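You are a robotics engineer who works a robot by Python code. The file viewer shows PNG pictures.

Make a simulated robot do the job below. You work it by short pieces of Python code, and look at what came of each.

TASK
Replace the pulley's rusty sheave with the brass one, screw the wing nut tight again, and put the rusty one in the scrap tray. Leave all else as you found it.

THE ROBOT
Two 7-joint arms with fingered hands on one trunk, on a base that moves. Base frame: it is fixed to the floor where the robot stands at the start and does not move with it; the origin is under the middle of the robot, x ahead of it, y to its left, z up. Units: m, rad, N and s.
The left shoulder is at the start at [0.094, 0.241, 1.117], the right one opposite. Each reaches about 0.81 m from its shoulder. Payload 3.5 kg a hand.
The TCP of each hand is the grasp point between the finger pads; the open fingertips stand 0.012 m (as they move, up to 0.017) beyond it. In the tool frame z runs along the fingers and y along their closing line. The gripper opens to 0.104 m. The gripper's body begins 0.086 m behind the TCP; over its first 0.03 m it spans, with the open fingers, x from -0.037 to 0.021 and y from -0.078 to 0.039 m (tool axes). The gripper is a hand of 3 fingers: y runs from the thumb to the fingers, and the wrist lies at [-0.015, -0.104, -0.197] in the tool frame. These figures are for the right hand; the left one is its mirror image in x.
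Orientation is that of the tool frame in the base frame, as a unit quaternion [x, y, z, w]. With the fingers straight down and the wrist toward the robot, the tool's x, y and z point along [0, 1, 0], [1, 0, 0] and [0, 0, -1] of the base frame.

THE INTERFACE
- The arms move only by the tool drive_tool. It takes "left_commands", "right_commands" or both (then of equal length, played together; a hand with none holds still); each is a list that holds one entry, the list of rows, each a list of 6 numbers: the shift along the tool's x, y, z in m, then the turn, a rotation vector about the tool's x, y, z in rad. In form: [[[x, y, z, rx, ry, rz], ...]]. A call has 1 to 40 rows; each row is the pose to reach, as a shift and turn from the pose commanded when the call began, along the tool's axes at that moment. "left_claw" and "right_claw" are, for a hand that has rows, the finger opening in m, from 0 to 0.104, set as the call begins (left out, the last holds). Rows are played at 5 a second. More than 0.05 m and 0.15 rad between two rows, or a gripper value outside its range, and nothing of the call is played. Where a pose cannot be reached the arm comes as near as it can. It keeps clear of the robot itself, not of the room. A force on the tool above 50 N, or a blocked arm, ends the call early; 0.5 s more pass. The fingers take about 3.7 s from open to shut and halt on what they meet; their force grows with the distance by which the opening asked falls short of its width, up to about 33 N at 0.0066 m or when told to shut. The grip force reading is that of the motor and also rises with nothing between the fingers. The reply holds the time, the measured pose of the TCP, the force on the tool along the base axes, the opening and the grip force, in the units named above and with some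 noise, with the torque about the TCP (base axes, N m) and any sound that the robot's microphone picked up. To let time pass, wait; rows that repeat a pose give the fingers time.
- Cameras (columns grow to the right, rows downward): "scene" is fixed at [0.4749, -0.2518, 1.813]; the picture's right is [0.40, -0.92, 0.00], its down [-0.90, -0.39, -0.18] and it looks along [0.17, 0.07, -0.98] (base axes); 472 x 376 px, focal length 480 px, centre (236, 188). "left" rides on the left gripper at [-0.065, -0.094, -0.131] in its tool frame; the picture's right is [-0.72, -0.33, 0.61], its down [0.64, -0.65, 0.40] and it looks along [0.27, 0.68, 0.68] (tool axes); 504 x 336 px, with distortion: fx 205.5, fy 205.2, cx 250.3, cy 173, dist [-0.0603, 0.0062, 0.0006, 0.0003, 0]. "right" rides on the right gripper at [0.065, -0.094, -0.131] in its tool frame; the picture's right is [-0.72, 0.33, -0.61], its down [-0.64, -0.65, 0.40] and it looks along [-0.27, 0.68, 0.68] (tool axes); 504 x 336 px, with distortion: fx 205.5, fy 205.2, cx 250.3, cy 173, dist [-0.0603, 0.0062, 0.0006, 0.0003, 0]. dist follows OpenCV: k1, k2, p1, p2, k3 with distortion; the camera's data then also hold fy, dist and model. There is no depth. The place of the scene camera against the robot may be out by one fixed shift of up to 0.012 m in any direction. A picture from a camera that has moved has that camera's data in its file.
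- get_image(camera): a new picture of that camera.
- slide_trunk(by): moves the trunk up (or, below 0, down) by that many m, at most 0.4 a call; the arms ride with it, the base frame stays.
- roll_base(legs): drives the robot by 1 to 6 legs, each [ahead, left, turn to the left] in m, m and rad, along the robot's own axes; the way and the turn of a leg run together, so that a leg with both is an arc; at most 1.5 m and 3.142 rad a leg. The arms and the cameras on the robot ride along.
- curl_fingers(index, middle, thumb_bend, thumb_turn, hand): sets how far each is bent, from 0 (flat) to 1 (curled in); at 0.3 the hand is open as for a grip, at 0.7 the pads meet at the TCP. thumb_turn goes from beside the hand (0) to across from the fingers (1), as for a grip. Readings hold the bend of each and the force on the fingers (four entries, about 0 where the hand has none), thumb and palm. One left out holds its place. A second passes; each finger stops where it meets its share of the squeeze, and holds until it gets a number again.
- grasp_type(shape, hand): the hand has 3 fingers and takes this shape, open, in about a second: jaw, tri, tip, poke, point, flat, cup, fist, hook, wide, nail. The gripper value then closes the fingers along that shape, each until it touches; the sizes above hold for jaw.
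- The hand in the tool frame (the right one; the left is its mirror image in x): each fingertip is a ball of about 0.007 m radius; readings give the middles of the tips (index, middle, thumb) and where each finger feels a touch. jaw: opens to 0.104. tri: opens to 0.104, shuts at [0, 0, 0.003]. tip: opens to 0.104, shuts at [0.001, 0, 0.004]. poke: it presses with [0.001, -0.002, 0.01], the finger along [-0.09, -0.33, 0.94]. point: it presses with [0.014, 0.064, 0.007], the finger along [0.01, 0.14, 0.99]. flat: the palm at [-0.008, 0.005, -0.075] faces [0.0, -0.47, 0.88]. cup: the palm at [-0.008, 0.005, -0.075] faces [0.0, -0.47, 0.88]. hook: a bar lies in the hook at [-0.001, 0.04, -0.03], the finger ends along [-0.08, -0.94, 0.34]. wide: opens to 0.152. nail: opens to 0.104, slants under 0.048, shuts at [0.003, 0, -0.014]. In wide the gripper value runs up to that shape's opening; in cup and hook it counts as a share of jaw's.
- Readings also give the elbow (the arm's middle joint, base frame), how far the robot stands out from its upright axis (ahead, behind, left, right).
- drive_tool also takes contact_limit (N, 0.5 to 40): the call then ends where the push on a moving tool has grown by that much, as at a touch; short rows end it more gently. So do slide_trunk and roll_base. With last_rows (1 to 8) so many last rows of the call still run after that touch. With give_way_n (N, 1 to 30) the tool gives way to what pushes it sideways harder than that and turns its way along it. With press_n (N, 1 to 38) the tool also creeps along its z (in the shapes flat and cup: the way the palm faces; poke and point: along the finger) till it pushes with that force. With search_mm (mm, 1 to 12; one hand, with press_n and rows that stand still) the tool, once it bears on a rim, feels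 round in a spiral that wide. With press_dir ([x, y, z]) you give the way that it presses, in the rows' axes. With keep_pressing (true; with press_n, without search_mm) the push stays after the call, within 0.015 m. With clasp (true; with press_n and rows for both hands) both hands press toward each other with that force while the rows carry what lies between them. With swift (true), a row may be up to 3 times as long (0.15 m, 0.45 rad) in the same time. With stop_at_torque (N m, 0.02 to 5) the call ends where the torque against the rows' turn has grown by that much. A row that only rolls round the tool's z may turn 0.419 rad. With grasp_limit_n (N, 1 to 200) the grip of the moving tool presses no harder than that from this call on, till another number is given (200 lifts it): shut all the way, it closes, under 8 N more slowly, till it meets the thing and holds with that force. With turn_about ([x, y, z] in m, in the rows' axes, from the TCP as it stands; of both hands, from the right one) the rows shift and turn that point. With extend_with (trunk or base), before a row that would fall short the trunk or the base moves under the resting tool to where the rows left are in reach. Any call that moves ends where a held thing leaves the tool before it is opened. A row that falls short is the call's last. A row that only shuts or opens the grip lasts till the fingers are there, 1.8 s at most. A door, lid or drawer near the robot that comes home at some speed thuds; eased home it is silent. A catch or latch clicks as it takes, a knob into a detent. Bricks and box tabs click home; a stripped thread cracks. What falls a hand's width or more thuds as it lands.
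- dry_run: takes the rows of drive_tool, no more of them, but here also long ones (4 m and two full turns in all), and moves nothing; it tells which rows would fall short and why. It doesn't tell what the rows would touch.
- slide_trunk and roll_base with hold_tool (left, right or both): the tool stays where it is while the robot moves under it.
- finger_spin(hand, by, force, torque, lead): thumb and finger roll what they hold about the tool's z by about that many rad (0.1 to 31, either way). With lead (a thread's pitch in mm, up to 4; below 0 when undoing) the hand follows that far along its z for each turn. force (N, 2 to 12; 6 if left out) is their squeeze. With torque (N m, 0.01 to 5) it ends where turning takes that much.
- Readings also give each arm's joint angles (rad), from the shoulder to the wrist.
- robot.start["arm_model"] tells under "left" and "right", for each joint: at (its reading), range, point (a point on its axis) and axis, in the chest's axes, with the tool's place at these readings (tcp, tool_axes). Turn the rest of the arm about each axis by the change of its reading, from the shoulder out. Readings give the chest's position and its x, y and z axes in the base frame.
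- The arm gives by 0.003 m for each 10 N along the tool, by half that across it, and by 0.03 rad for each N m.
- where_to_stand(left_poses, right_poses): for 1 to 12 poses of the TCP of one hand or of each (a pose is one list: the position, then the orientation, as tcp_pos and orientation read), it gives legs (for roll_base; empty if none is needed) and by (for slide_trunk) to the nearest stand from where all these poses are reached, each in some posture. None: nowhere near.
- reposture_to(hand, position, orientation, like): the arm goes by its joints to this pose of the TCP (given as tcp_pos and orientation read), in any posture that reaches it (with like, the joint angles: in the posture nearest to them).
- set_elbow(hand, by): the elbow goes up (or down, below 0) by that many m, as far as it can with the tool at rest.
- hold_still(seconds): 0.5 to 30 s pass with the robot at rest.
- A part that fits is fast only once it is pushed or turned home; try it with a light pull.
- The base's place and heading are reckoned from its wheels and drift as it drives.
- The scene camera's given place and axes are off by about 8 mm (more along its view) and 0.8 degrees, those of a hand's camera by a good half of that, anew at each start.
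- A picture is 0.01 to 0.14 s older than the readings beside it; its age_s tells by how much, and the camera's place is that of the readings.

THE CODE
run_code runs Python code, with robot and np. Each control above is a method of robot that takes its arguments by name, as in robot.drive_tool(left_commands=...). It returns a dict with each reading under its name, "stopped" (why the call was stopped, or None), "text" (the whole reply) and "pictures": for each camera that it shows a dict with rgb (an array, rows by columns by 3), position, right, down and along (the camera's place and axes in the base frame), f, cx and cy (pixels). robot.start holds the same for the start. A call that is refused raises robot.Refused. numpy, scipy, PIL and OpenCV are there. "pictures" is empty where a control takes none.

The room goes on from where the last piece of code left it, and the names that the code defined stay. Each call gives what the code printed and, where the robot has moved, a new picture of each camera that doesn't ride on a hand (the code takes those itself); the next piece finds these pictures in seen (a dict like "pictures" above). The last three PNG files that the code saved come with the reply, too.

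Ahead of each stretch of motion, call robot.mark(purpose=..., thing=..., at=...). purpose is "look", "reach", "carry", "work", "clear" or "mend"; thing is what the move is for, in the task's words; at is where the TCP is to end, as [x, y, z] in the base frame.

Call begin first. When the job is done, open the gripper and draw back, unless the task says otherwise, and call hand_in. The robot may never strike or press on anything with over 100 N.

Request:
begin()

```text
The code runs in /workdir/runs/start0.
t: 0.0
left_tcp_pos: [0.5465, 0.0367, 1.1637]
left_orientation: [0.708, 0.707, 0.0, 0.0]
left_contact_force: [0.5, 0.2, 0.0]
left_moment: [0.02, 0.04, 0.0]
left_finger_gap: 0.1037
left_grip_force: 0.1
left_shape: jaw
left_bend: [0.3, 0.3, 0.3, 0.97]
left_finger forces: [0.0, 0.0, 0.0, 0.0, 0.1, 0.0]
left_fingertips: [[-0.0058, 0.0572, 0.0026], [0.0106, 0.0593, 0.0037], [-0.0007, -0.0584, 0.0014]]
left_joint angles: [1.96, 0.157, -0.951, 1.487, 1.014, -2.011, 1.056]
left_elbow: [0.3864, 0.2658, 1.1872]
right_tcp_pos: [0.4826, -0.2978, 1.0727]
right_orientation: [0.707, 0.707, -0.001, 0.0]
right_contact_force: [0.7, 0.7, 0.9]
right_moment: [0.02, 0.03, 0.01]
right_finger_gap: 0.1037
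right_grip_force: 0.0
right_shape: jaw
right_bend: [0.3, 0.3, 0.3, 0.97]
right_finger forces: [0.0, 0.1, 0.0, 0.0, 0.1, 0.0]
right_fingertips: [[0.0053, 0.058, 0.0029], [-0.011, 0.0585, 0.0038], [-0.0002, -0.0586, 0.0022]]
right_joint angles: [1.361, 0.915, -0.415, 2.133, 1.159, -2.011, 0.77]
right_elbow: [0.2809, -0.4738, 1.0621]
trunk travel left (down, up): [-0.215, 0.539]
robot x, y, heading: [-0.0011, -0.0006, 0.004]
stands out: [0.623, 0.24, 0.336, 0.55]
chest position: [0.0747, 0.0, 1.1205]
chest axes: [[0.9787, 0.0, -0.2055], [0.0, 1.0, 0.0], [0.2055, 0.0, 0.9787]]
at 0 s; pictures: scene
```

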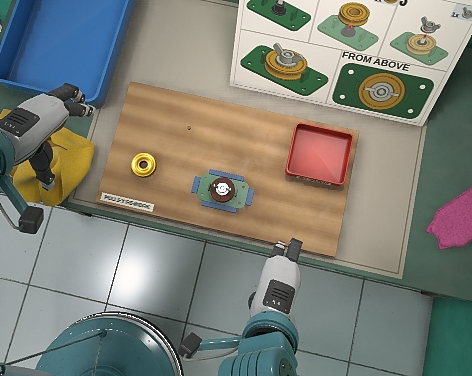

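```python
from PIL import Image
import cv2, json
print(robot.start.keys())
print(robot.start['arm_model'])
def save(p,name,scale=2,crop=None):
    im=Image.fromarray(p['rgb'])
    if crop: im=im.crop(crop)
    im=im.resize((int(im.width*scale),int(im.height*scale)),Image.LANCZOS); im.save(name)
P={}
for c in ['scene','left','right']:
    r=robot.get_image(camera=c); P[c]=r['pictures'][c]
    print({k:v for k,v in P[c].items() if k!='rgb'})
save(P['scene'],'s.png',3)
save(P['left'],'l.png',2.5)
save(P['right'],'r.png',2.5)
```

```text
dict_keys(['stopped', 'text', 't', 'left_tcp_pos', 'left_orientation', 'left_contact_force', 'left_moment', 'left_finger_gap', 'left_grip_force', 'left_shape', 'left_bend', 'left_finger forces', 'left_fingertips', 'left_joint angles', 'left_elbow', 'right_tcp_pos', 'right_orientation', 'right_contact_force', 'right_moment', 'right_finger_gap', 'right_grip_force', 'right_shape', 'right_bend', 'right_finger forces', 'right_fingertips', 'right_joint angles', 'right_elbow', 'trunk travel left (down, up)', 'robot x, y, heading', 'stands out', 'chest position', 'chest axes', 'pictures', 'arm_model'])
{'left': {'at': [1.96018, 0.15673, -0.95051, 1.48667, 1.01369, -2.0101, 1.05575], 'range': [[-1.15192, 2.96706], [-0.40143, 2.56563], [-2.56563, 2.56563], [0.03491, 2.51327], [-2.86234, 2.86234], [-2.00713, 2.00713], [-3.00197, 3.00197]], 'point': [[0.02, 0.1735, 0.0], [0.02, 0.2405, 0.0], [0.1027, 0.2546, 0.0339], [0.2926, 0.2645, 0.1299], [0.3167, 0.2007, 0.1941], [0.3118, 0.0516, 0.3106], [0.3532, 0.0516, 0.2743]], 'axis': [[0.0, -1.0, 0.0], [-0.3796, 0.0, 0.9252], [-0.9138, -0.1561, -0.3749], [0.3928, -0.5741, -0.7184], [0.0259, 0.7878, -0.6154], [-0.5725, -0.4929, -0.6551], [-0.7527, -0.0008, 0.6584]], 'slides': [False, False, False, False, False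, False, False], 'tcp': [0.4545, 0.0366, 0.1389], 'tool_axes': [[-0.0008, 1.0, 0.0002], [0.9788, 0.0008, 0.2049], [0.2049, 0.0004, -0.9788]]}, 'right': {'at': [1.36083, 0.91438, -0.41521, 2.13349, 1.15872, -2.00975, 0.77039], 'range': [[-1.15192, 2.96706], [-0.40143, 2.56563], [-2.56563, 2.56563], [0.03491, 2.51327], [-2.86234, 2.86234], [-2.00713, 2.00713], [-3.00197, 3.00197]], 'point': [[0.02, -0.1735, 0.0], [0.02, -0.2405, 0.0], [0.074, -0.3122, -0.0115], [0.2145, -0.4724, -0.0146], [0.2463, -0.4316, 0.0635], [0.2665, -0.3122, 0.209], [0.308, -0.3123, 0.1728]], 'axis': [[0.0, -1.0, 0.0], [-0.2084, 0.0, -0.9781], [0.5969, -0.7922, -0.1272], [-0.6249, -0.5585, 0.5455], [0.1072, 0.6308, 0.7685], [0.4583, -0.7173, 0.5248], [0.7531, -0.0002, -0.6579]], 'slides': [False, False, False, False, False, False, False], 'tcp': [0.4093, -0.2972, 0.0374], 'tool_axes': [[-0.0001, 1.0, -0.0005], [0.9787, 0.0002, 0.2055], [0.2055, -0.0004, -0.9787]]}}
{'position': array([ 0.4749, -0.2518,  1.813 ]), 'right': array([ 0.3952, -0.9186,  0.    ]), 'down': array([-0.9029, -0.3885, -0.1842]), 'along': array([ 0.1692,  0.0728, -0.9829]), 'f': 479.6, 'cx': 236.0, 'cy': 188.0, 'age_s': 0.114}
{'position': array([ 0.4542, -0.0289,  1.2938]), 'right': array([-0.3256, -0.7182, -0.615 ]), 'down': array([-0.6532,  0.6412, -0.4029]), 'along': array([ 0.6837,  0.2706, -0.6778]), 'f': 205.5, 'cx': 250.3, 'cy': 173.0, 'fy': 205.2, 'dist': array([-0.0603,  0.0062,  0.0006,  0.0003,  0.    ]), 'model': 'radial', 'age_s': 0.053}
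{'position': array([ 0.3864, -0.2322,  1.2042]), 'right': array([ 0.3248, -0.7197,  0.6137]), 'down': array([-0.6544, -0.6395, -0.4035]), 'along': array([ 0.6828, -0.2705, -0.6786]), 'f': 205.5, 'cx': 250.3, 'cy': 173.0, 'fy': 205.2, 'dist': array([-0.0603,  0.0062,  0.0006,  0.0003,  0.    ]), 'model': 'radial', 'age_s': 0.019}
at 0 s; pictures: s.png, l.png, r.png
```

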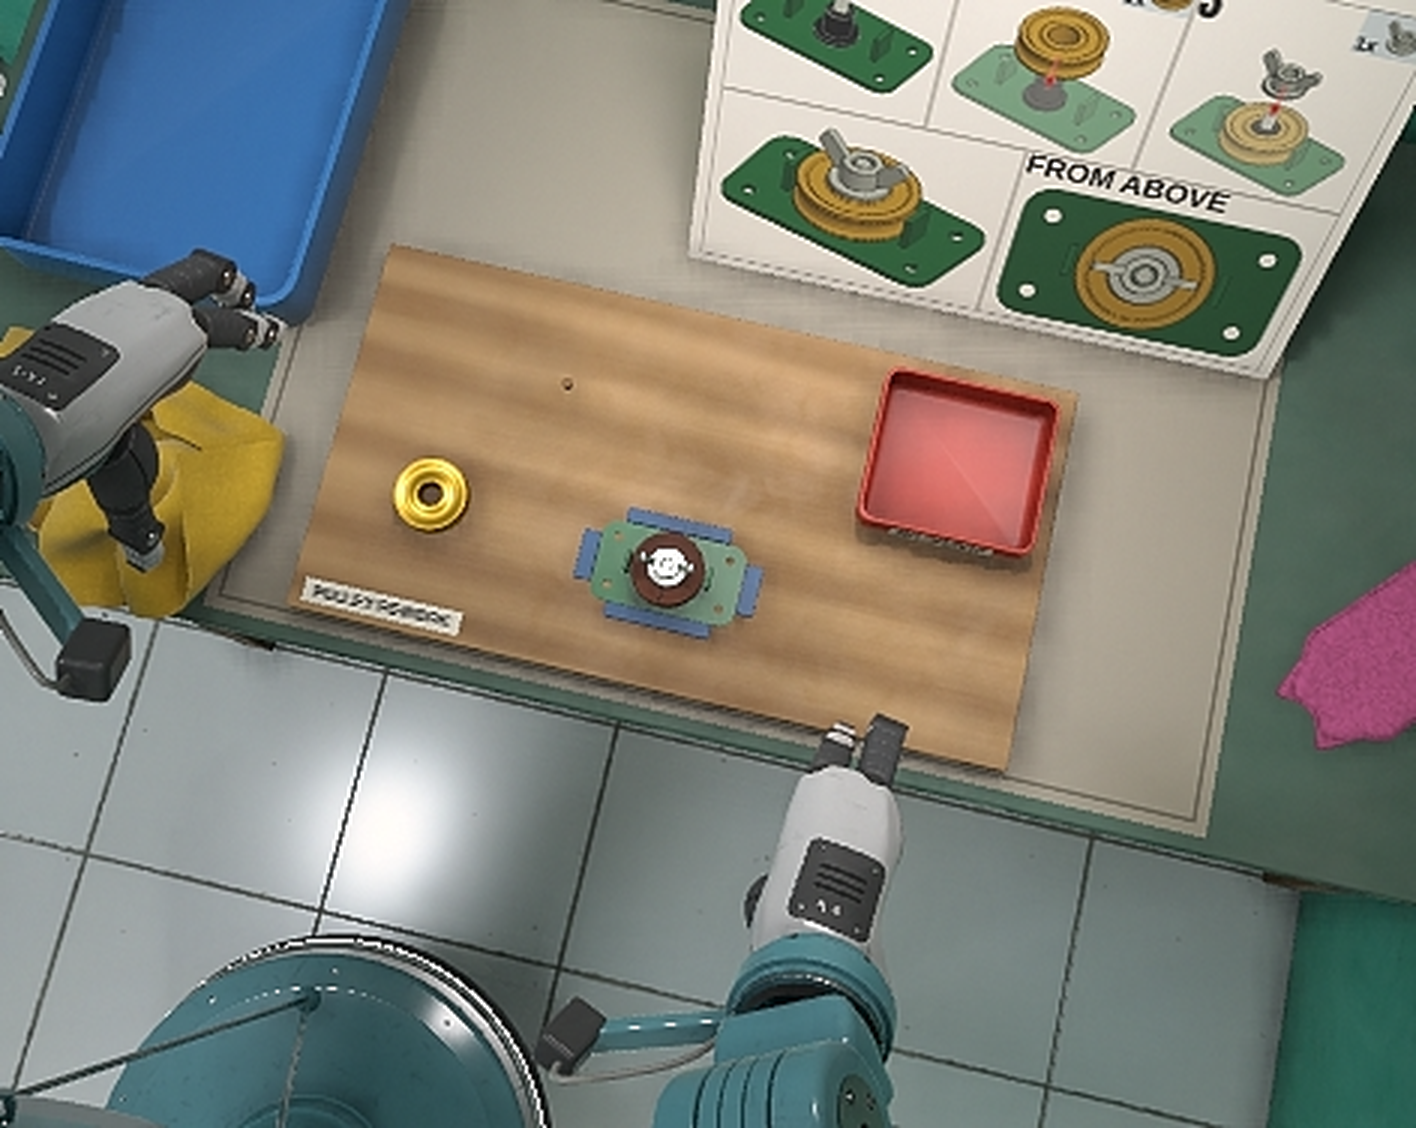

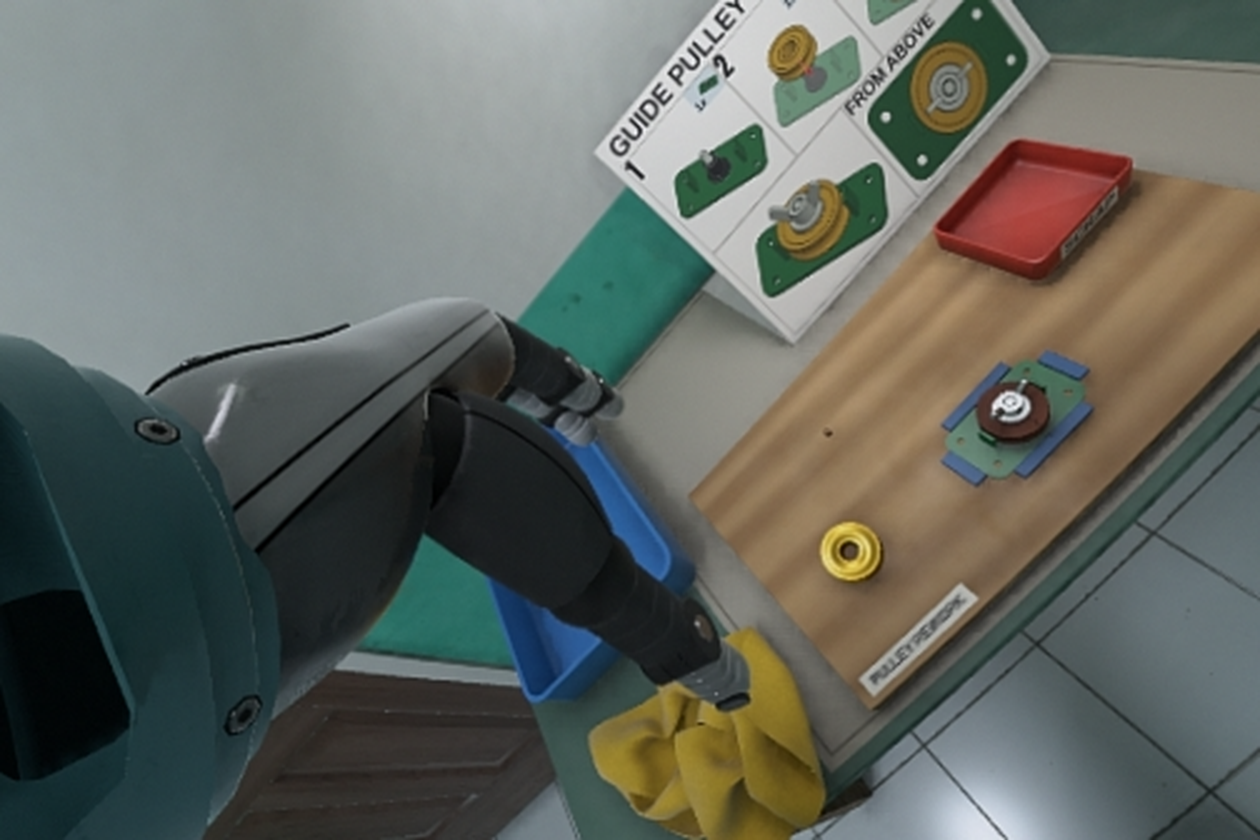

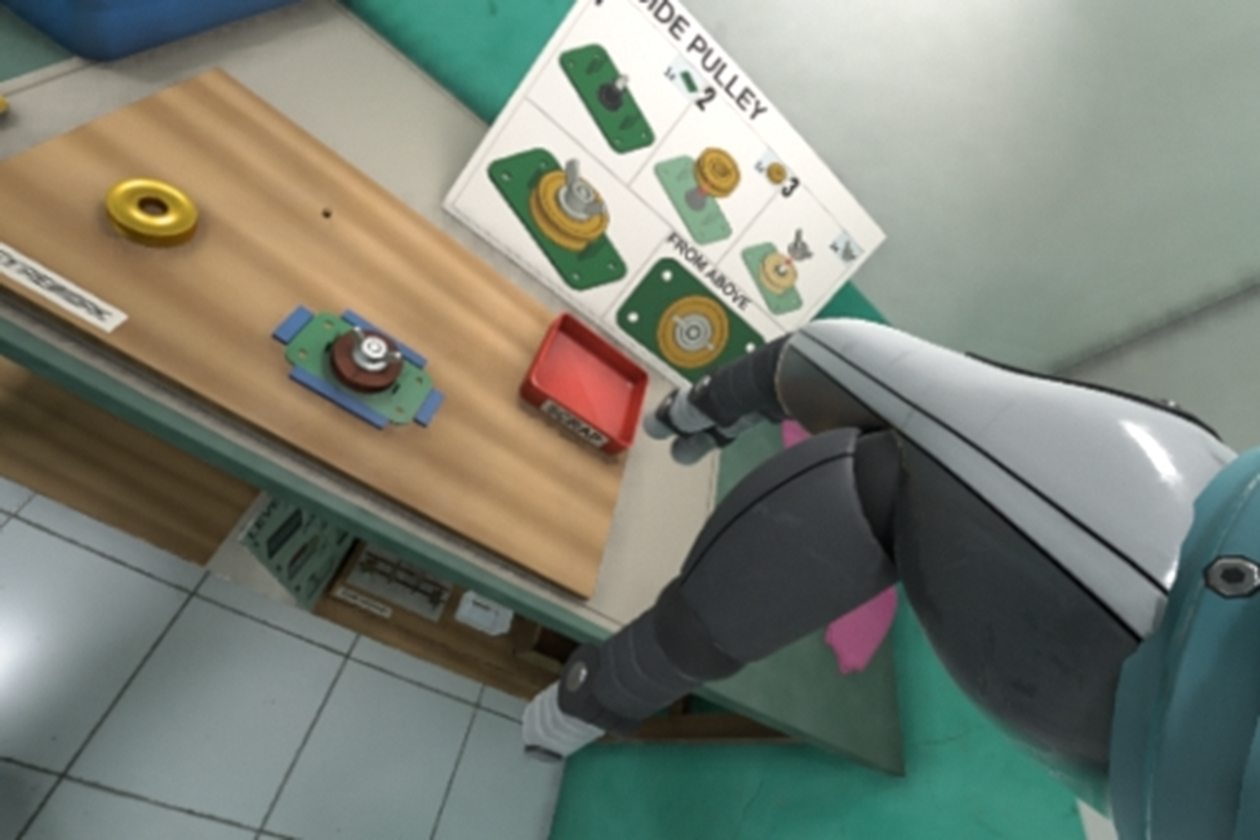

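```python
from scipy.spatial.transform import Rotation as Rot
from PIL import ImageDraw
def ray(p,u,v):
    if 'dist' in p:
        K=np.array([[p['f'],0,p['cx']],[0,p['fy'],p['cy']],[0,0,1]])
        x,y=cv2.undistortPointsIter(np.array([[[u,v]]],float),K,np.array(p['dist']),None,None,(3,100,1e-9))[0,0]
    else:
        x=(u-p['cx'])/p['f']; y=(v-p['cy'])/p['f']
    d=x*np.array(p['right'])+y*np.array(p['down'])+np.array(p['along'])
    return np.array(p['position']),d/np.linalg.norm(d)
def proj(p,X):
    X=np.atleast_2d(X)-np.array(p['position'])
    c=np.stack([X@p['right'],X@p['down'],X@p['along']],1)
    x=c[:,0]/c[:,2];y=c[:,1]/c[:,2]
    if 'dist' in p:
        k1,k2,p1,p2,k3=p['dist']; r2=x*x+y*y; g=1+k1*r2+k2*r2**2+k3*r2**3
        x,y=x*g+2*p1*x*y+p2*(r2+2*x*x), y*g+p1*(r2+2*y*y)+2*p2*x*y
        return np.stack([p['f']*x+p['cx'],p['fy']*y+p['cy']],1)
    return np.stack([p['f']*x+p['cx'],p['f']*y+p['cy']],1)
def tri(obs):
    A=np.zeros((3,3));b=np.zeros(3);rs=[ray(*o) for o in obs]
    for o,d in rs:
        M=np.eye(3)-np.outer(d,d);A+=M;b+=M@o
    X=np.linalg.solve(A,b)
    return X,[round(float(np.linalg.norm(np.cross(X-o,d))),4) for o,d in rs]
def onz(p,u,v,z):
    o,d=ray(p,u,v);return o+d*(z-o[2])/d[2]
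def avg(c,n=8):
    ps=[robot.get_image(camera=c)['pictures'][c] for i in range(n)]
    q=dict(ps[-1]); q['rgb']=np.mean([x['rgb'] for x in ps],0).round().astype(np.uint8)
    for k in ['position','right','down','along']: q[k]=np.mean([x[k] for x in ps],0)
    return q
def zoom(p,cx,cy,h=30,s=14,grid=10,gain=1.0):
    x0,y0=int(cx-h),int(cy-h)
    a=p['rgb']
    if gain!=1: a=(255*(a/255.)**(1/gain)).astype(np.uint8)
    im=Image.fromarray(a).crop((x0,y0,x0+2*h,y0+2*h)).resize((2*h*s,2*h*s),Image.BICUBIC)
    d=ImageDraw.Draw(im)
    for x in range(x0,x0+2*h):
        if x%grid==0:
            X=(x-x0+.5)*s; d.line([(X,0),(X,8)],fill='cyan'); d.text((X+2,8),str(x),fill='cyan')
    for y in range(y0,y0+2*h):
        if y%grid==0:
            Y=(y-y0+.5)*s; d.line([(0,Y),(8,Y)],fill='cyan'); d.text((10,Y-4),str(y),fill='cyan')
    return im
def row(ims,name):
    W=sum(i.width for i in ims);H=max(i.height for i in ims)
    o=Image.new('RGB',(W,H));x=0
    for i in ims:o.paste(i,(x,0));x+=i.width
    o.save(name)
P0={c:avg(c,6) for c in ['scene','left','right']}
print(robot.get_image(camera='scene')['text'])
row([zoom(P0['scene'],222,190,35,10),zoom(P0['scene'],143,165,35,10)],'a.png')
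row([zoom(P0['left'],405,165,35,10),zoom(P0['left'],340,220,35,10)],'b.png')
row([zoom(P0['right'],145,145,35,10),zoom(P0['right'],60,85,35,10)],'c.png')
```

```text
taken
at 0 s; pictures: a.png, b.png, c.png
```

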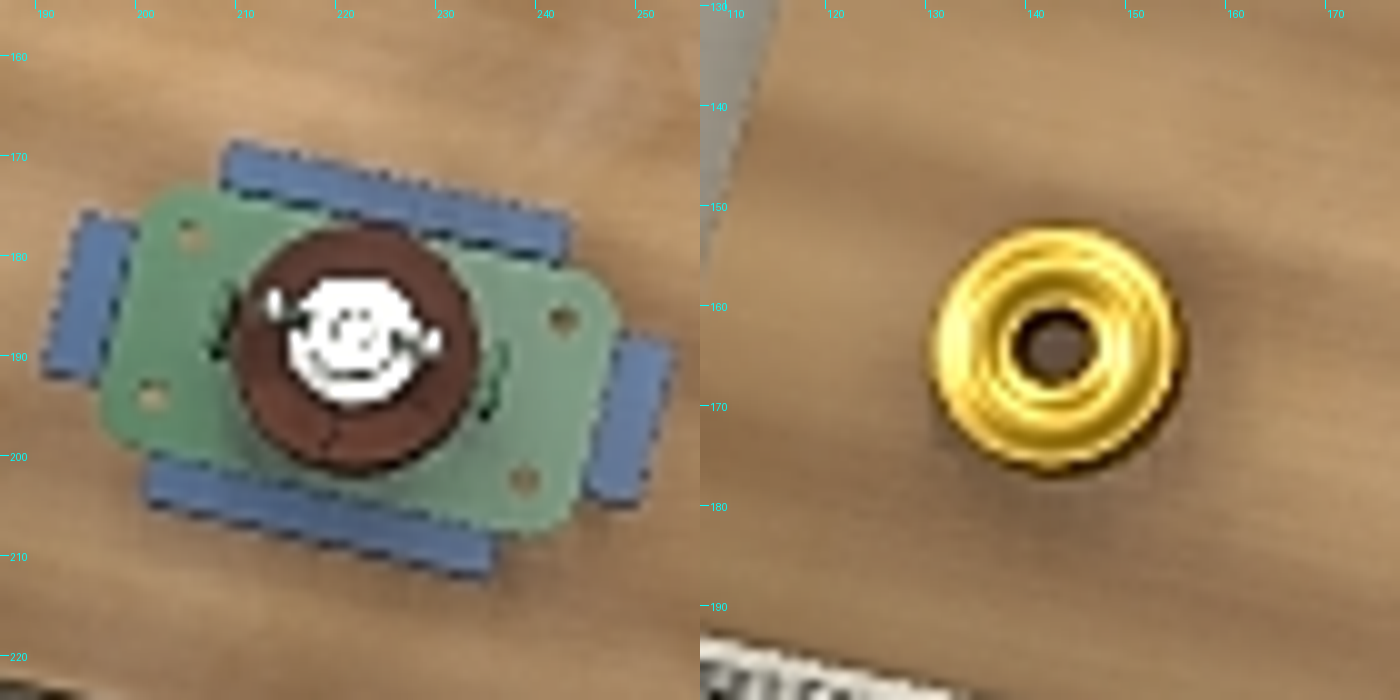

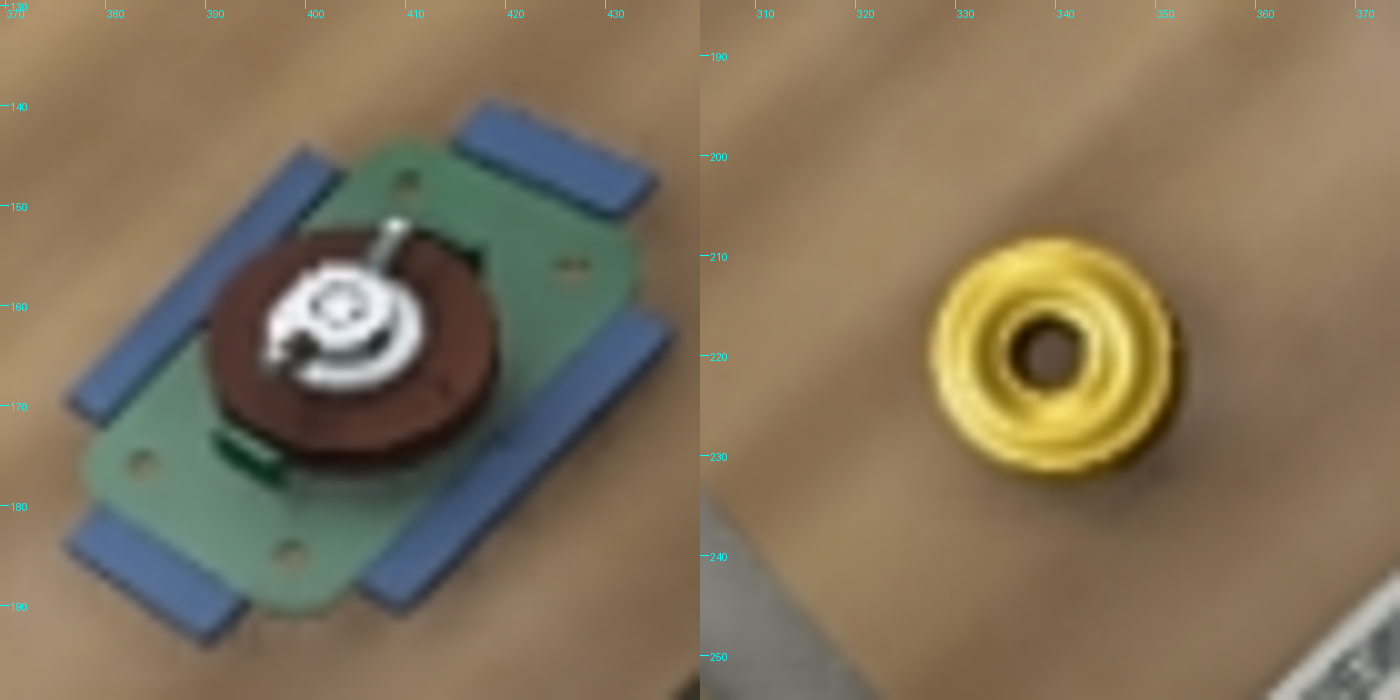

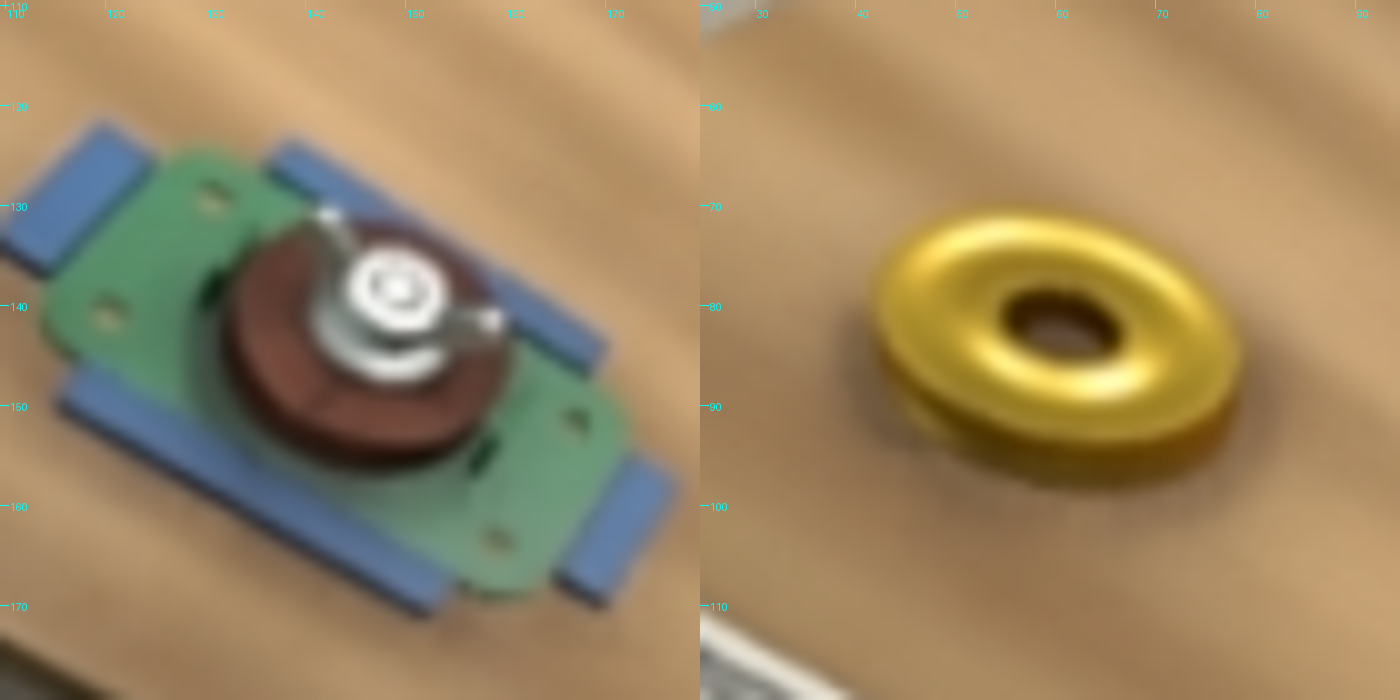

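```python
def zp(x0,y0,s): return lambda X,Y:(x0+X/s-.5,y0+Y/s-.5)
S=zp(187,155,10);L=zp(370,130,10);R_=zp(110,110,10)
Sf=zp(0,0,3);Lf=zp(0,0,2.5);Rf=Lf
pts={
'FL':dict(scene=S(190,237),left=L(143,464),right=R_(214,196)),
'FR':dict(scene=S(564,319),left=L(406,184),right=R_(577,420)),
'NL':dict(scene=S(152,397),left=L(291,553),right=R_(110,312)),
'NR':dict(scene=S(524,480),left=L(572,269),right=R_(498,541)),
'stud':dict(scene=S(353,330),left=L(340,303),right=R_(397,287)),
'wl':dict(scene=S(276,303),left=L(275,357),right=R_(328,214)),
'wr':dict(scene=S(430,341),left=L(396,226),right=R_(492,319)),
'brass':dict(scene=zp(108,130,10)(353,346),left=zp(305,185,10)(350,353),right=zp(25,50,10)(360,325)),
'knot':dict(scene=Sf(567,384),left=Lf(827,433),right=Rf(326,213)),
'bFL':dict(scene=Sf(393,244),left=Lf(690,495),right=Rf(219,68)),
'bNR':dict(scene=Sf(1006,770),right=Rf(594,598)),
'bNL':dict(scene=Sf(290,603),left=Lf(871,708)),
'card':dict(scene=Sf(689,254),left=Lf(794,344),right=Rf(443,207)),
'c1':dict(scene=Sf(1052,215),left=Lf(886,117),right=Rf(667,275)),
'c2':dict(scene=Sf(1027,290),left=Lf(922,160),right=Rf(633,317)),
'c3':dict(scene=Sf(1267,260),left=Lf(976,14),right=Rf(751,347)),
}
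for k,o in pts.items():
    X,e=tri([(P0[c],*uv) for c,uv in o.items()])
    s=''
    if 'left' in o and 'right' in o: s=tri([(P0[c],*o[c]) for c in ['left','right']])
    print(k,X.round(4),e,s)
from scipy.optimize import least_squares
def adj(p,x):
    q=dict(p);Rm=Rot.from_rotvec(x[3:]).as_matrix()
    q['position']=p['position']+x[:3]
    for k in['right','down','along']:q[k]=Rm@p[k]
    return q
cams=['scene','left','right'];keys=list(pts)
def res(x):
    r=[]
    Q={c:adj(P0[c],x[6*i:6*i+6]) for i,c in enumerate(cams)}
    for i,c in enumerate(cams):
        sp,sr=(0.008,0.009) if c=='scene' else (0.003,0.005)
        r+=list(x[6*i:6*i+3]/sp)+list(x[6*i+3:6*i+6]/sr)
    for j,k in enumerate(keys):
        X=x[18+3*j:21+3*j]
        for c,uv in pts[k].items(): r+=list((proj(Q[c],X)[0]-uv)/0.3)
    return np.array(r)
x0=np.concatenate([np.zeros(18)]+[tri([(P0[c],*uv) for c,uv in pts[k].items()])[0] for k in keys])
sol=least_squares(res,x0);print(sol.cost,sol.x[:18].reshape(3,6).round(4))
cov=np.linalg.inv(sol.jac.T@sol.jac)
W={k:sol.x[18+3*j:21+3*j] for j,k in enumerate(keys)}
for j,k in enumerate(keys):print(k,W[k].round(4),np.sqrt(np.diag(cov))[18+3*j:21+3*j].round(4))
Q0={c:adj(P0[c],sol.x[6*i:6*i+6]) for i,c in enumerate(cams)}
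row([zoom(P0['scene'],290,50,60,7),zoom(P0['scene'],400,60,60,7)],'a.png')
row([zoom(P0['left'],310,60,60,7),zoom(P0['right'],250,60,60,7)],'b.png')
```

```text
FL [ 0.6419 -0.1128  0.8265] [0.0034, 0.0073, 0.0044] (array([ 0.64823362, -0.11295496,  0.81766148]), [0.0053, 0.0053])
FR [ 0.6574 -0.1916  0.8235] [0.0034, 0.0072, 0.0043] (array([ 0.66537963, -0.19356426,  0.81255147]), [0.0049, 0.0049])
NL [ 0.6079 -0.119   0.8262] [0.0037, 0.0082, 0.0048] (array([ 0.6137437 , -0.1191534 ,  0.81750147]), [0.006, 0.006])
NR [ 0.6231 -0.1973  0.8217] [0.0036, 0.0071, 0.004] (array([ 0.63017658, -0.19948518,  0.81084466]), [0.0047, 0.0047])
stud [ 0.6324 -0.1549  0.8553] [0.0032, 0.0068, 0.004] (array([ 0.63853003, -0.15572587,  0.84717468]), [0.0048, 0.0048])
wl [ 0.6303 -0.1384  0.8609] [0.003, 0.0059, 0.0031] (array([ 0.63579556, -0.13870437,  0.85383793]), [0.0039, 0.0039])
wr [ 0.6357 -0.1711  0.8615] [0.0035, 0.0065, 0.0037] (array([ 0.64270088, -0.17258921,  0.85212458]), [0.0042, 0.0042])
brass [0.6153 0.0169 0.841 ] [0.0036, 0.0077, 0.0046] (array([0.62001527, 0.01834518, 0.83469277]), [0.0059, 0.0059])
knot [ 0.7285 -0.0347  0.8276] [0.0034, 0.0071, 0.0046] (array([ 0.73730126, -0.03322422,  0.81788594]), [0.005, 0.005])
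bFL [0.7744 0.1229 0.8288] [0.0042, 0.007, 0.0047] (array([0.78097245, 0.1248959 , 0.82237123]), [0.0053, 0.0053])
bNR [ 0.5928 -0.4237  0.8203] [0.0038, 0.0038] 
bNL [0.506  0.0587 0.8942] [0.004, 0.004] 
card [ 0.8584 -0.0749  0.813 ] [0.0043, 0.0057, 0.005] (array([ 0.87382463, -0.07486278,  0.79925052]), [0.0034, 0.0034])
c1 [ 0.9483 -0.3058  0.8963] [0.004, 0.0039, 0.0055] (array([ 0.9685818 , -0.31428448,  0.88347482]), [0.0015, 0.0015])
c2 [ 0.9176 -0.3119  0.8401] [0.0036, 0.0053, 0.0055] (array([ 0.93945609, -0.32097709,  0.82344431]), [0.0023, 0.0023])
c3 [ 0.9758 -0.4515  0.8951] [0.0044, 0.0045, 0.0074] (array([ 1.00675702, -0.47116247,  0.87626767]), [0.0002, 0.0002])
18.046664138855977 [[-0.0018  0.002  -0.0017 -0.003  -0.0033 -0.0122]
 [-0.0056  0.0004  0.0041 -0.0023  0.0072 -0.0016]
 [ 0.0058 -0.0007 -0.0039  0.0015 -0.0036  0.0021]]
FL [ 0.6413 -0.1151  0.8274] [0.0037 0.0027 0.0063]
FR [ 0.6556 -0.1935  0.8265] [0.0039 0.0027 0.0063]
NL [ 0.6072 -0.1212  0.8279] [0.0034 0.0026 0.0062]
NR [ 0.621 -0.199  0.826] [0.0035 0.0027 0.0063]
stud [ 0.6311 -0.157   0.8576] [0.0036 0.0026 0.0058]
wl [ 0.6292 -0.1407  0.8629] [0.0035 0.0026 0.0057]
wr [ 0.6342 -0.1732  0.864 ] [0.0036 0.0026 0.0057]
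brass [0.6169 0.0157 0.8379] [0.0035 0.0033 0.0062]
knot [ 0.73   -0.0367  0.8248] [0.0047 0.0031 0.0065]
bFL [0.7787 0.1231 0.8228] [0.0054 0.0045 0.0069]
bNR [ 0.5939 -0.4223  0.8249] [0.0035 0.0044 0.0065]
bNL [0.511  0.0789 0.8178] [0.003  0.0045 0.0112]
card [ 0.8604 -0.0774  0.8101] [0.0063 0.0031 0.007 ]
c1 [ 0.9477 -0.3088  0.8958] [0.0072 0.0037 0.006 ]
c2 [ 0.9165 -0.3148  0.8401] [0.0069 0.0037 0.0067]
c3 [ 0.9741 -0.454   0.8951] [0.0077 0.0051 0.0063]
at 0 s; pictures: a.png, b.png
```

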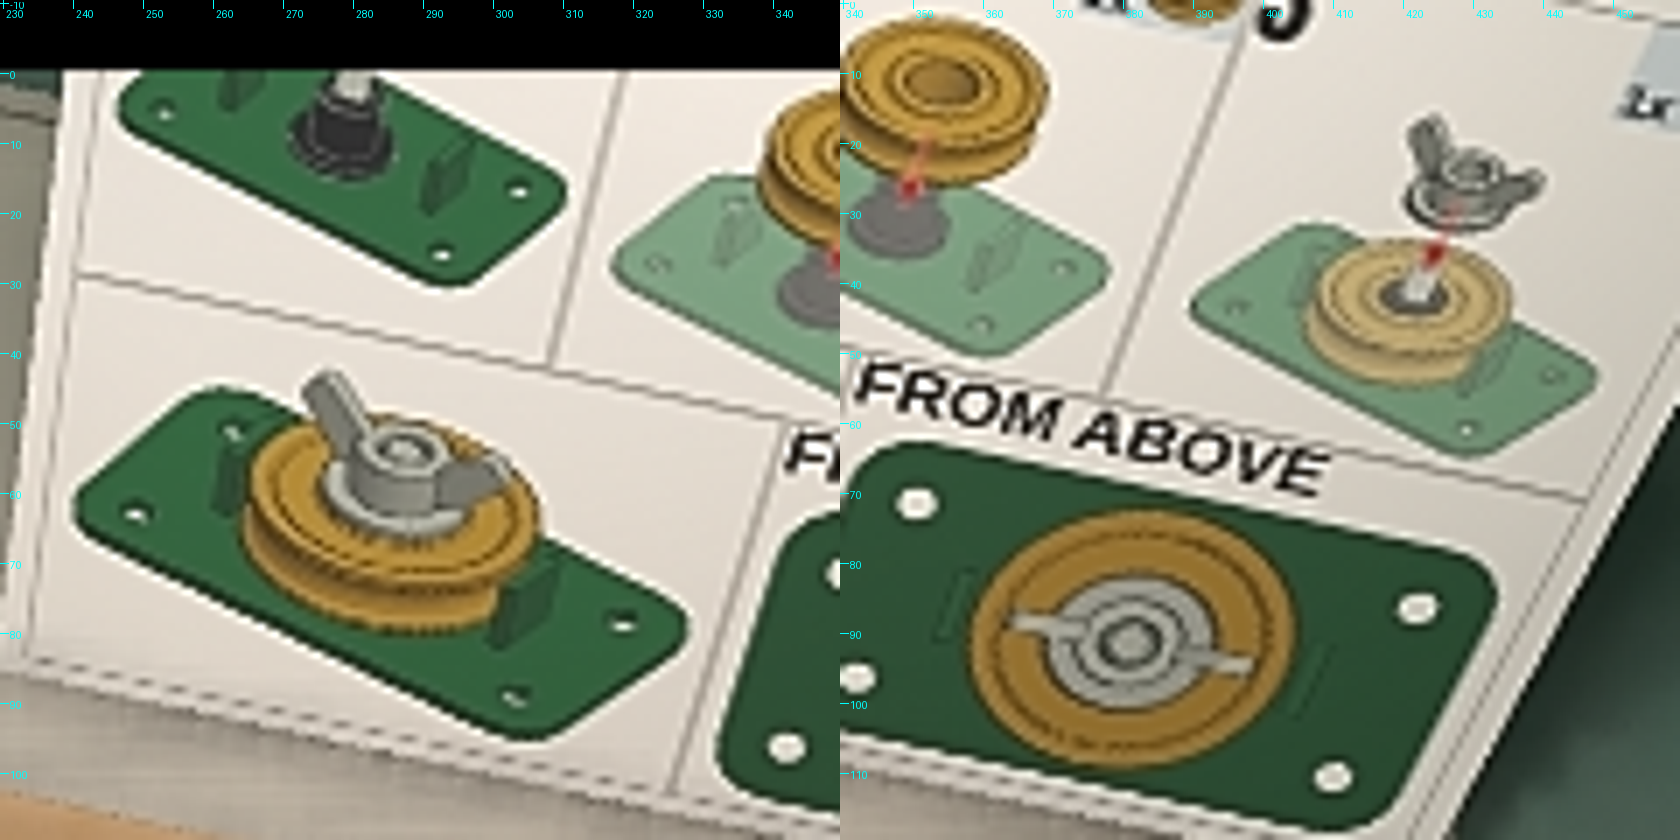

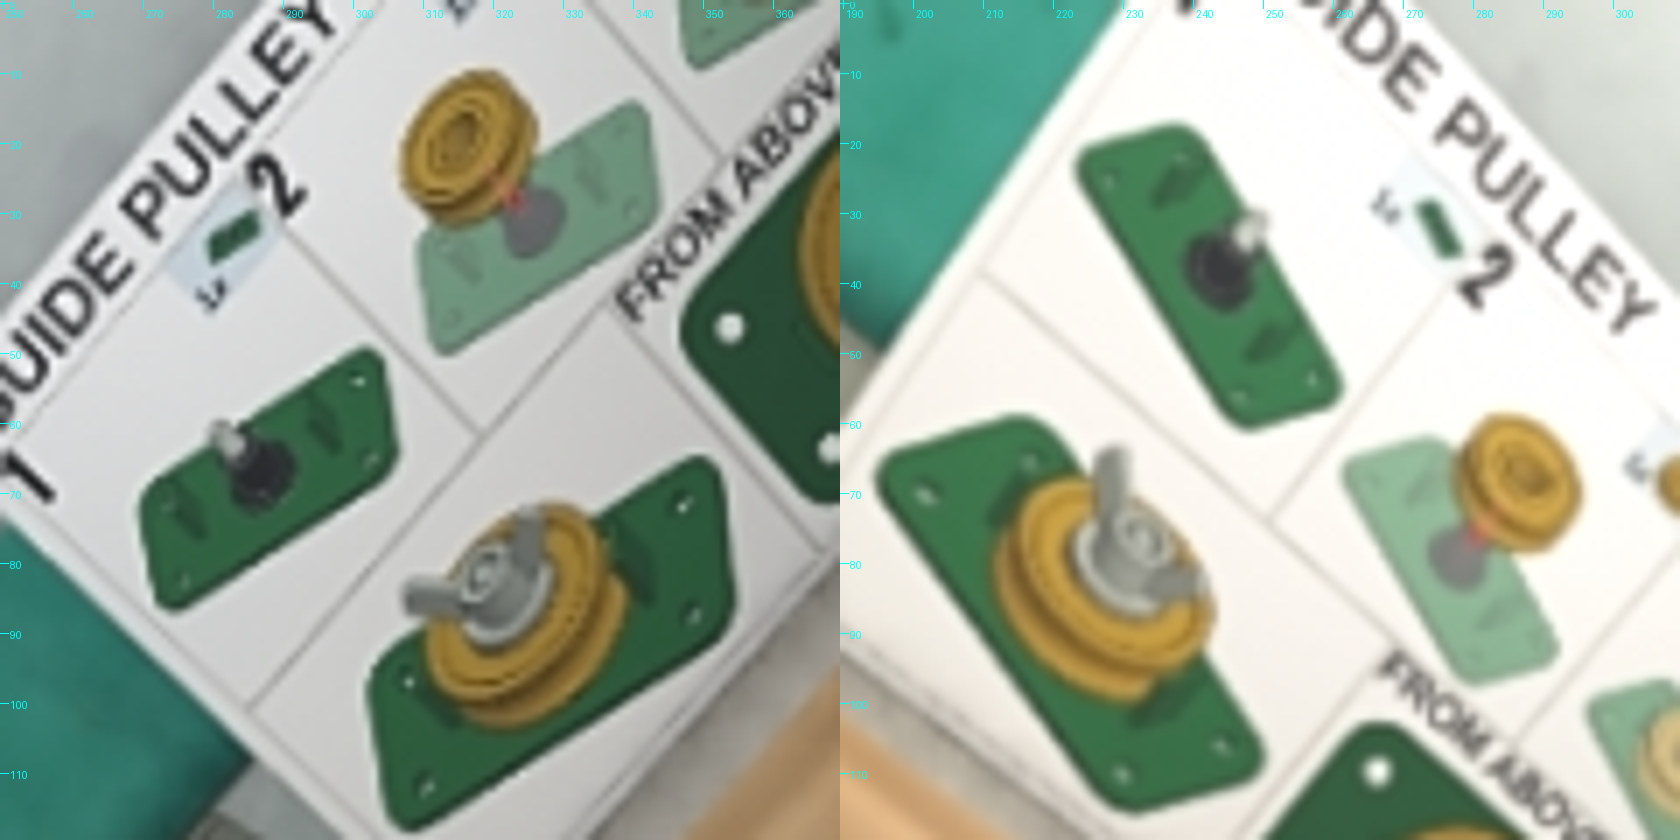

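```python
st=dict(robot.start)
def Rdown(yaw):
    return Rot.from_euler('z',yaw,degrees=True)*Rot.from_matrix(np.array([[0,1,0],[1,0,0],[0,0,-1.]]).T)
def pose(p,yaw): return list(map(float,p))+list(map(float,Rdown(yaw).as_quat()))
nut=np.array([0.631,-0.157,0.858]);brass=np.array([0.617,0.016,0.835])
tc=[tri([(Q0['scene'],*Sf(*a)),(Q0['left'],*Lf(*b)),(Q0['right'],*Rf(*c))]) for a,b,c in [((893,370),(935,235),(564,314)),((1060,402),(1017,141),(648,377)),((1032,556),(1133,158),(626,447)),((857,516),(1040,265),(524,381))]]
for t in tc:print(t)
tray=np.mean([t[0] for t in tc],0);print(tray)
for ys in [[10],[-80,10],[-125,-80,10,55],[-170,-80,10],[-80,10,100]]:
    r=robot.where_to_stand(left_poses=[pose(nut,y) for y in ys],right_poses=[pose(nut-[0,0,.015],10),pose(brass,20),pose([tray[0],tray[1],0.84],0)])
    print(ys,r['text'])
AM=robot.start['arm_model']
def fk(h,q,cp=None,ca=None):
    m=AM[h];T=np.eye(4);js=[]
    for i in range(7):
        a=np.array(m['axis'][i]);a=a/np.linalg.norm(a);p=np.array(m['point'][i])
        js.append(T[:3,:3]@p+T[:3,3])
        Rm=cv2.Rodrigues(a*(q[i]-m['at'][i]))[0];A=np.eye(4);A[:3,:3]=Rm;A[:3,3]=p-Rm@p;T=T@A
    cp=np.array(st['chest position'] if cp is None else cp);C=np.array(st['chest axes'] if ca is None else ca).T
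    return cp+C@(T[:3,:3]@m['tcp']+T[:3,3]),C@T[:3,:3]@np.array(m['tool_axes']).T,[cp+C@j for j in js]
print(fk('left',st['left_joint angles']))
```

```text
(array([ 0.82196448, -0.24813196,  0.84448597]), [0.0004, 0.0024, 0.002])
(array([ 0.84323867, -0.36564194,  0.84571055]), [0.002, 0.0022, 0.0002])
(array([ 0.73467327, -0.38132265,  0.84942221]), [0.0029, 0.0022, 0.0037])
(array([ 0.71232805, -0.26229003,  0.8502603 ]), [0.0015, 0.002, 0.0034])
[ 0.77805112 -0.31434664  0.84746976]
[10] legs: [[0.075, -0.075, 0.0]]
by: -0.1
[-80, 10] legs: [[0.15, -0.075, 0.0]]
by: 0.0
[-125, -80, 10, 55] legs: [[0.225, -0.075, 0.0]]
by: 0.0
[-170, -80, 10] legs: [[0.225, -0.15, 0.0]]
by: -0.1
[-80, 10, 100] legs: [[0.225, -0.15, 0.0]]
by: -0.1
(array([0.54796421, 0.03683886, 1.16277249]), array([[-0.00131849,  1.00005714, -0.00136291],
       [ 0.99999861,  0.00137818,  0.00134854],
       [ 0.00131005, -0.00136137, -1.00005694]]), [array([0.094274, 0.1735  , 1.11639 ]), array([0.094274, 0.2405  , 1.11639 ]), array([0.1821781 , 0.25462413, 1.13255657]), array([0.38777181, 0.26457331, 1.18743881]), array([0.42456151, 0.20074756, 1.24528409]), array([0.44372846, 0.05159128, 1.36023297]), array([0.47675372, 0.05165217, 1.31617355])])
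at 0 s; pictures: scene
```

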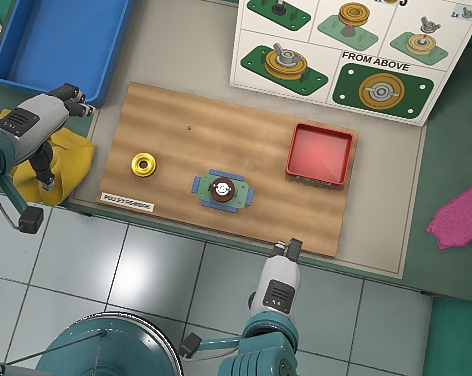

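```python
for uv in [(280,650),(700,738),(1270,878)]:print('edge',onz(Q0['scene'],*Sf(*uv),0.80).round(3))
for z in [0.1,0.2,0.3]:
    print(z,[onz(Q0['scene'],*Sf(*uv),z).round(3)[:2] for uv in [(215,985),(330,935),(480,1000),(550,1110)]])
def ik(h,p,Rm,q0,cp,ca,margin=0.05):
    lo,hi=np.array(AM[h]['range']).T;lo=lo+margin;hi=hi-margin
    q0=np.clip(q0,lo+1e-3,hi-1e-3)
    def f(q):
        pp,RR,_=fk(h,q,cp,ca)
        return np.concatenate([(pp-p),0.2*cv2.Rodrigues(RR@Rm.T)[0].ravel(),0.002*(q-q0)])
    s=least_squares(f,q0,bounds=(lo,hi),max_nfev=40)
    return s.x,np.linalg.norm(s.fun[:6])
def chest(b,dz=0):
    Rz=Rot.from_euler('z',b[2]).as_matrix()
    return Rz@np.array(robot.start['chest position'])+[b[0],b[1],dz],(Rz@np.array(robot.start['chest axes']).T).T
import time
t=time.time()
for b in [(0.15,-0.1,0),(0.18,-0.2,0.0),(0.2,-0.23,0.18),(0.2,-0.28,0.18)]:
    cp,ca=chest(b)
    qm,e=ik('left',nut,Rdown(-20).as_matrix(),np.array(st['left_joint angles']),cp,ca)
    out=[]
    for sg in [-1,1]:
        q=qm;y=-20
        while abs(y)<220:
            q,e=ik('left',nut,Rdown(y+sg*15).as_matrix(),q,cp,ca)
            if e>0.002:break
            y+=sg*15
        out.append(y)
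    er=[round(ik('right',np.array(p),Rdown(y).as_matrix(),np.array(st['right_joint angles']),cp,ca)[1],4) for p,y in [(nut-[0,0,.015],10),(brass,10),(brass,35),([tray[0],tray[1],.835],10)]]
    print(b,out,qm.round(2),er,time.time()-t)
```

```text
edge [0.479 0.077 0.8  ]
edge [ 0.536 -0.221  0.8  ]
edge [ 0.598 -0.62   0.8  ]
0.1 [array([0.105, 0.203]), array([0.206, 0.106]), array([ 0.207, -0.084]), array([ 0.128, -0.206])]
0.2 [array([0.127, 0.177]), array([0.222, 0.085]), array([ 0.222, -0.093]), array([ 0.148, -0.208])]
0.3 [array([0.148, 0.15 ]), array([0.237, 0.064]), array([ 0.238, -0.103]), array([ 0.168, -0.211])]
(0.15, -0.1, 0) [-170, 70] [ 1.4   0.19 -1.4   1.88  0.62 -1.56  1.22] [np.float64(0.0), np.float64(0.0), np.float64(0.0), np.float64(0.0)] 0.571141242980957
(0.18, -0.2, 0.0) [-230, 70] [ 1.32  0.52 -1.34  2.23  0.64 -1.58  1.2 ] [np.float64(0.0), np.float64(0.0089), np.float64(0.0), np.float64(0.0)] 1.2481741905212402
(0.2, -0.23, 0.18) [-230, 85] [ 1.34  0.41 -1.37  2.17  0.66 -1.52  1.1 ] [np.float64(0.0001), np.float64(0.0001), np.float64(0.0), np.float64(0.0)] 2.0477888584136963
(0.2, -0.28, 0.18) [-230, 100] [ 1.31  0.58 -1.31  2.24  0.7  -1.45  1.01] [np.float64(0.0), np.float64(0.0213), np.float64(0.0001), np.float64(0.0)] 2.8032095432281494
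at 0 s; pictures: none, as the robot has not moved
```

```python
np.set_printoptions(suppress=True,linewidth=160)
for b in [(0.16,-0.14,0),(0.18,-0.16,0.0)]:
    cp,ca=chest(b);print(b)
    q=np.array(st['left_joint angles'])
    for y in [10,30,50,30,10,-20,-50,-80,-110,-130,-150,-170]:
        q,e=ik('left',nut,Rdown(y).as_matrix(),q,cp,ca)
        print(y,q.round(2),round(e,4),fk('left',q,cp,ca)[2][3].round(2))
    for p,y in [(nut-[0,0,.015],10),(brass,10),(brass,35),([tray[0],tray[1],.835],10)]:
        q,e=ik('right',np.array(p),Rdown(y).as_matrix(),np.array(st['right_joint angles']),cp,ca)
        print('R',y,q.round(2),round(e,4),fk('right',q,cp,ca)[2][3].round(2))
    d=np.array([b[0],b[1],0])
    r=robot.where_to_stand(left_poses=[pose(nut-d,y) for y in [-150,-130,-80,10,30,50]],right_poses=[pose(nut-d-[0,0,.015],10),pose(brass-d,30),pose(np.array([tray[0],tray[1],0.84])-d,0)])
    print(r['text'])
```

```text
(0.16, -0.14, 0)
10 [ 1.38  0.14 -1.41  1.92  0.57 -1.93  1.68] 0.0 [0.53 0.11 1.  ]
30 [ 1.6   0.04 -1.61  1.77  0.87 -1.96  2.16] 0.0 [0.55 0.08 1.06]
50 [ 1.73 -0.08 -1.72  1.59  1.15 -1.96  2.5 ] 0.0 [0.55 0.05 1.1 ]
30 [ 1.78  0.02 -1.77  1.77  1.04 -1.8   2.28] 0.0 [0.56 0.08 1.11]
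10 [ 1.82  0.12 -1.82  1.92  0.94 -1.61  2.03] 0.0 [0.56 0.11 1.12]
-20 [ 1.87  0.29 -1.87  2.02  0.85 -1.23  1.59] 0.0 [0.55 0.16 1.13]
-50 [ 1.92  0.41 -1.94  1.98  1.01 -0.79  0.99] 0.0 [0.54 0.2  1.15]
-80 [ 1.76  0.46 -1.75  1.79  1.56 -0.75 -0.08] 0.0001 [0.54 0.21 1.11]
-110 [ 1.62  0.36 -1.55  1.51  1.91 -1.08 -0.9 ] 0.0001 [0.54 0.18 1.07]
-130 [ 1.6   0.24 -1.51  1.3   2.02 -1.33 -1.29] 0.0 [0.55 0.14 1.07]
-150 [ 1.62  0.09 -1.51  1.09  2.05 -1.58 -1.63] 0.0 [0.55 0.1  1.07]
-170 [ 1.64 -0.06 -1.54  0.89  2.03 -1.79 -1.97] 0.0 [0.55 0.05 1.08]
R 10 [ 1.08  0.3  -1.14  2.08  0.39 -1.78  1.11] 0.0 [ 0.49 -0.45  0.94]
R 10 [ 1.2  -0.22 -1.33  1.54  0.32 -1.72  1.27] 0.0 [ 0.5  -0.29  0.97]
R 35 [ 1.18 -0.1  -1.27  1.63  0.46 -1.49  0.85] 0.0 [ 0.5  -0.32  0.96]
R 10 [ 1.08  0.56 -0.84  1.67  0.63 -1.35  0.6 ] 0.0 [ 0.47 -0.52  0.96]
legs: [[0.075, 0.0, 0.0]]
by: 0.0
(0.18, -0.16, 0.0)
10 [ 1.4   0.21 -1.45  2.04  0.61 -1.96  1.76] 0.0 [0.56 0.11 1.01]
30 [ 1.65  0.09 -1.66  1.9   0.93 -1.96  2.26] 0.0 [0.57 0.08 1.07]
50 [ 1.76 -0.02 -1.75  1.74  1.2  -1.96  2.6 ] 0.0 [0.58 0.05 1.11]
30 [ 1.81  0.07 -1.81  1.9   1.08 -1.81  2.36] 0.0 [0.58 0.07 1.12]
10 [ 1.86  0.17 -1.86  2.04  0.95 -1.61  2.11] 0.0 [0.58 0.1  1.13]
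-20 [ 1.92  0.34 -1.93  2.14  0.83 -1.23  1.67] 0.0 [0.57 0.16 1.15]
-50 [ 1.99  0.45 -2.02  2.09  0.95 -0.75  1.09] 0.0 [0.55 0.19 1.16]
-80 [ 1.84  0.53 -1.85  1.91  1.55 -0.68 -0.02] 0.0001 [0.55 0.21 1.12]
-110 [ 1.67  0.45 -1.62  1.65  1.94 -1.01 -0.87] 0.0001 [0.56 0.19 1.08]
-130 [ 1.64  0.33 -1.57  1.46  2.06 -1.27 -1.25] 0.0 [0.57 0.15 1.08]
-150 [ 1.64  0.2  -1.57  1.28  2.1  -1.5  -1.58] 0.0 [0.57 0.11 1.08]
-170 [ 1.66  0.07 -1.59  1.12  2.08 -1.71 -1.89] 0.0 [0.57 0.07 1.08]
R 10 [ 1.08  0.25 -1.19  2.09  0.36 -1.83  1.17] 0.0 [ 0.51 -0.45  0.93]
R 10 [ 1.2  -0.28 -1.37  1.51  0.32 -1.74  1.32] 0.0 [ 0.51 -0.29  0.97]
R 35 [ 1.18 -0.16 -1.31  1.61  0.44 -1.51  0.9 ] 0.0 [ 0.52 -0.33  0.96]
R 10 [ 1.07  0.55 -0.87  1.75  0.6  -1.4   0.68] 0.0 [ 0.49 -0.54  0.96]
legs: []
by: -0.1
at 0 s; pictures: scene
```

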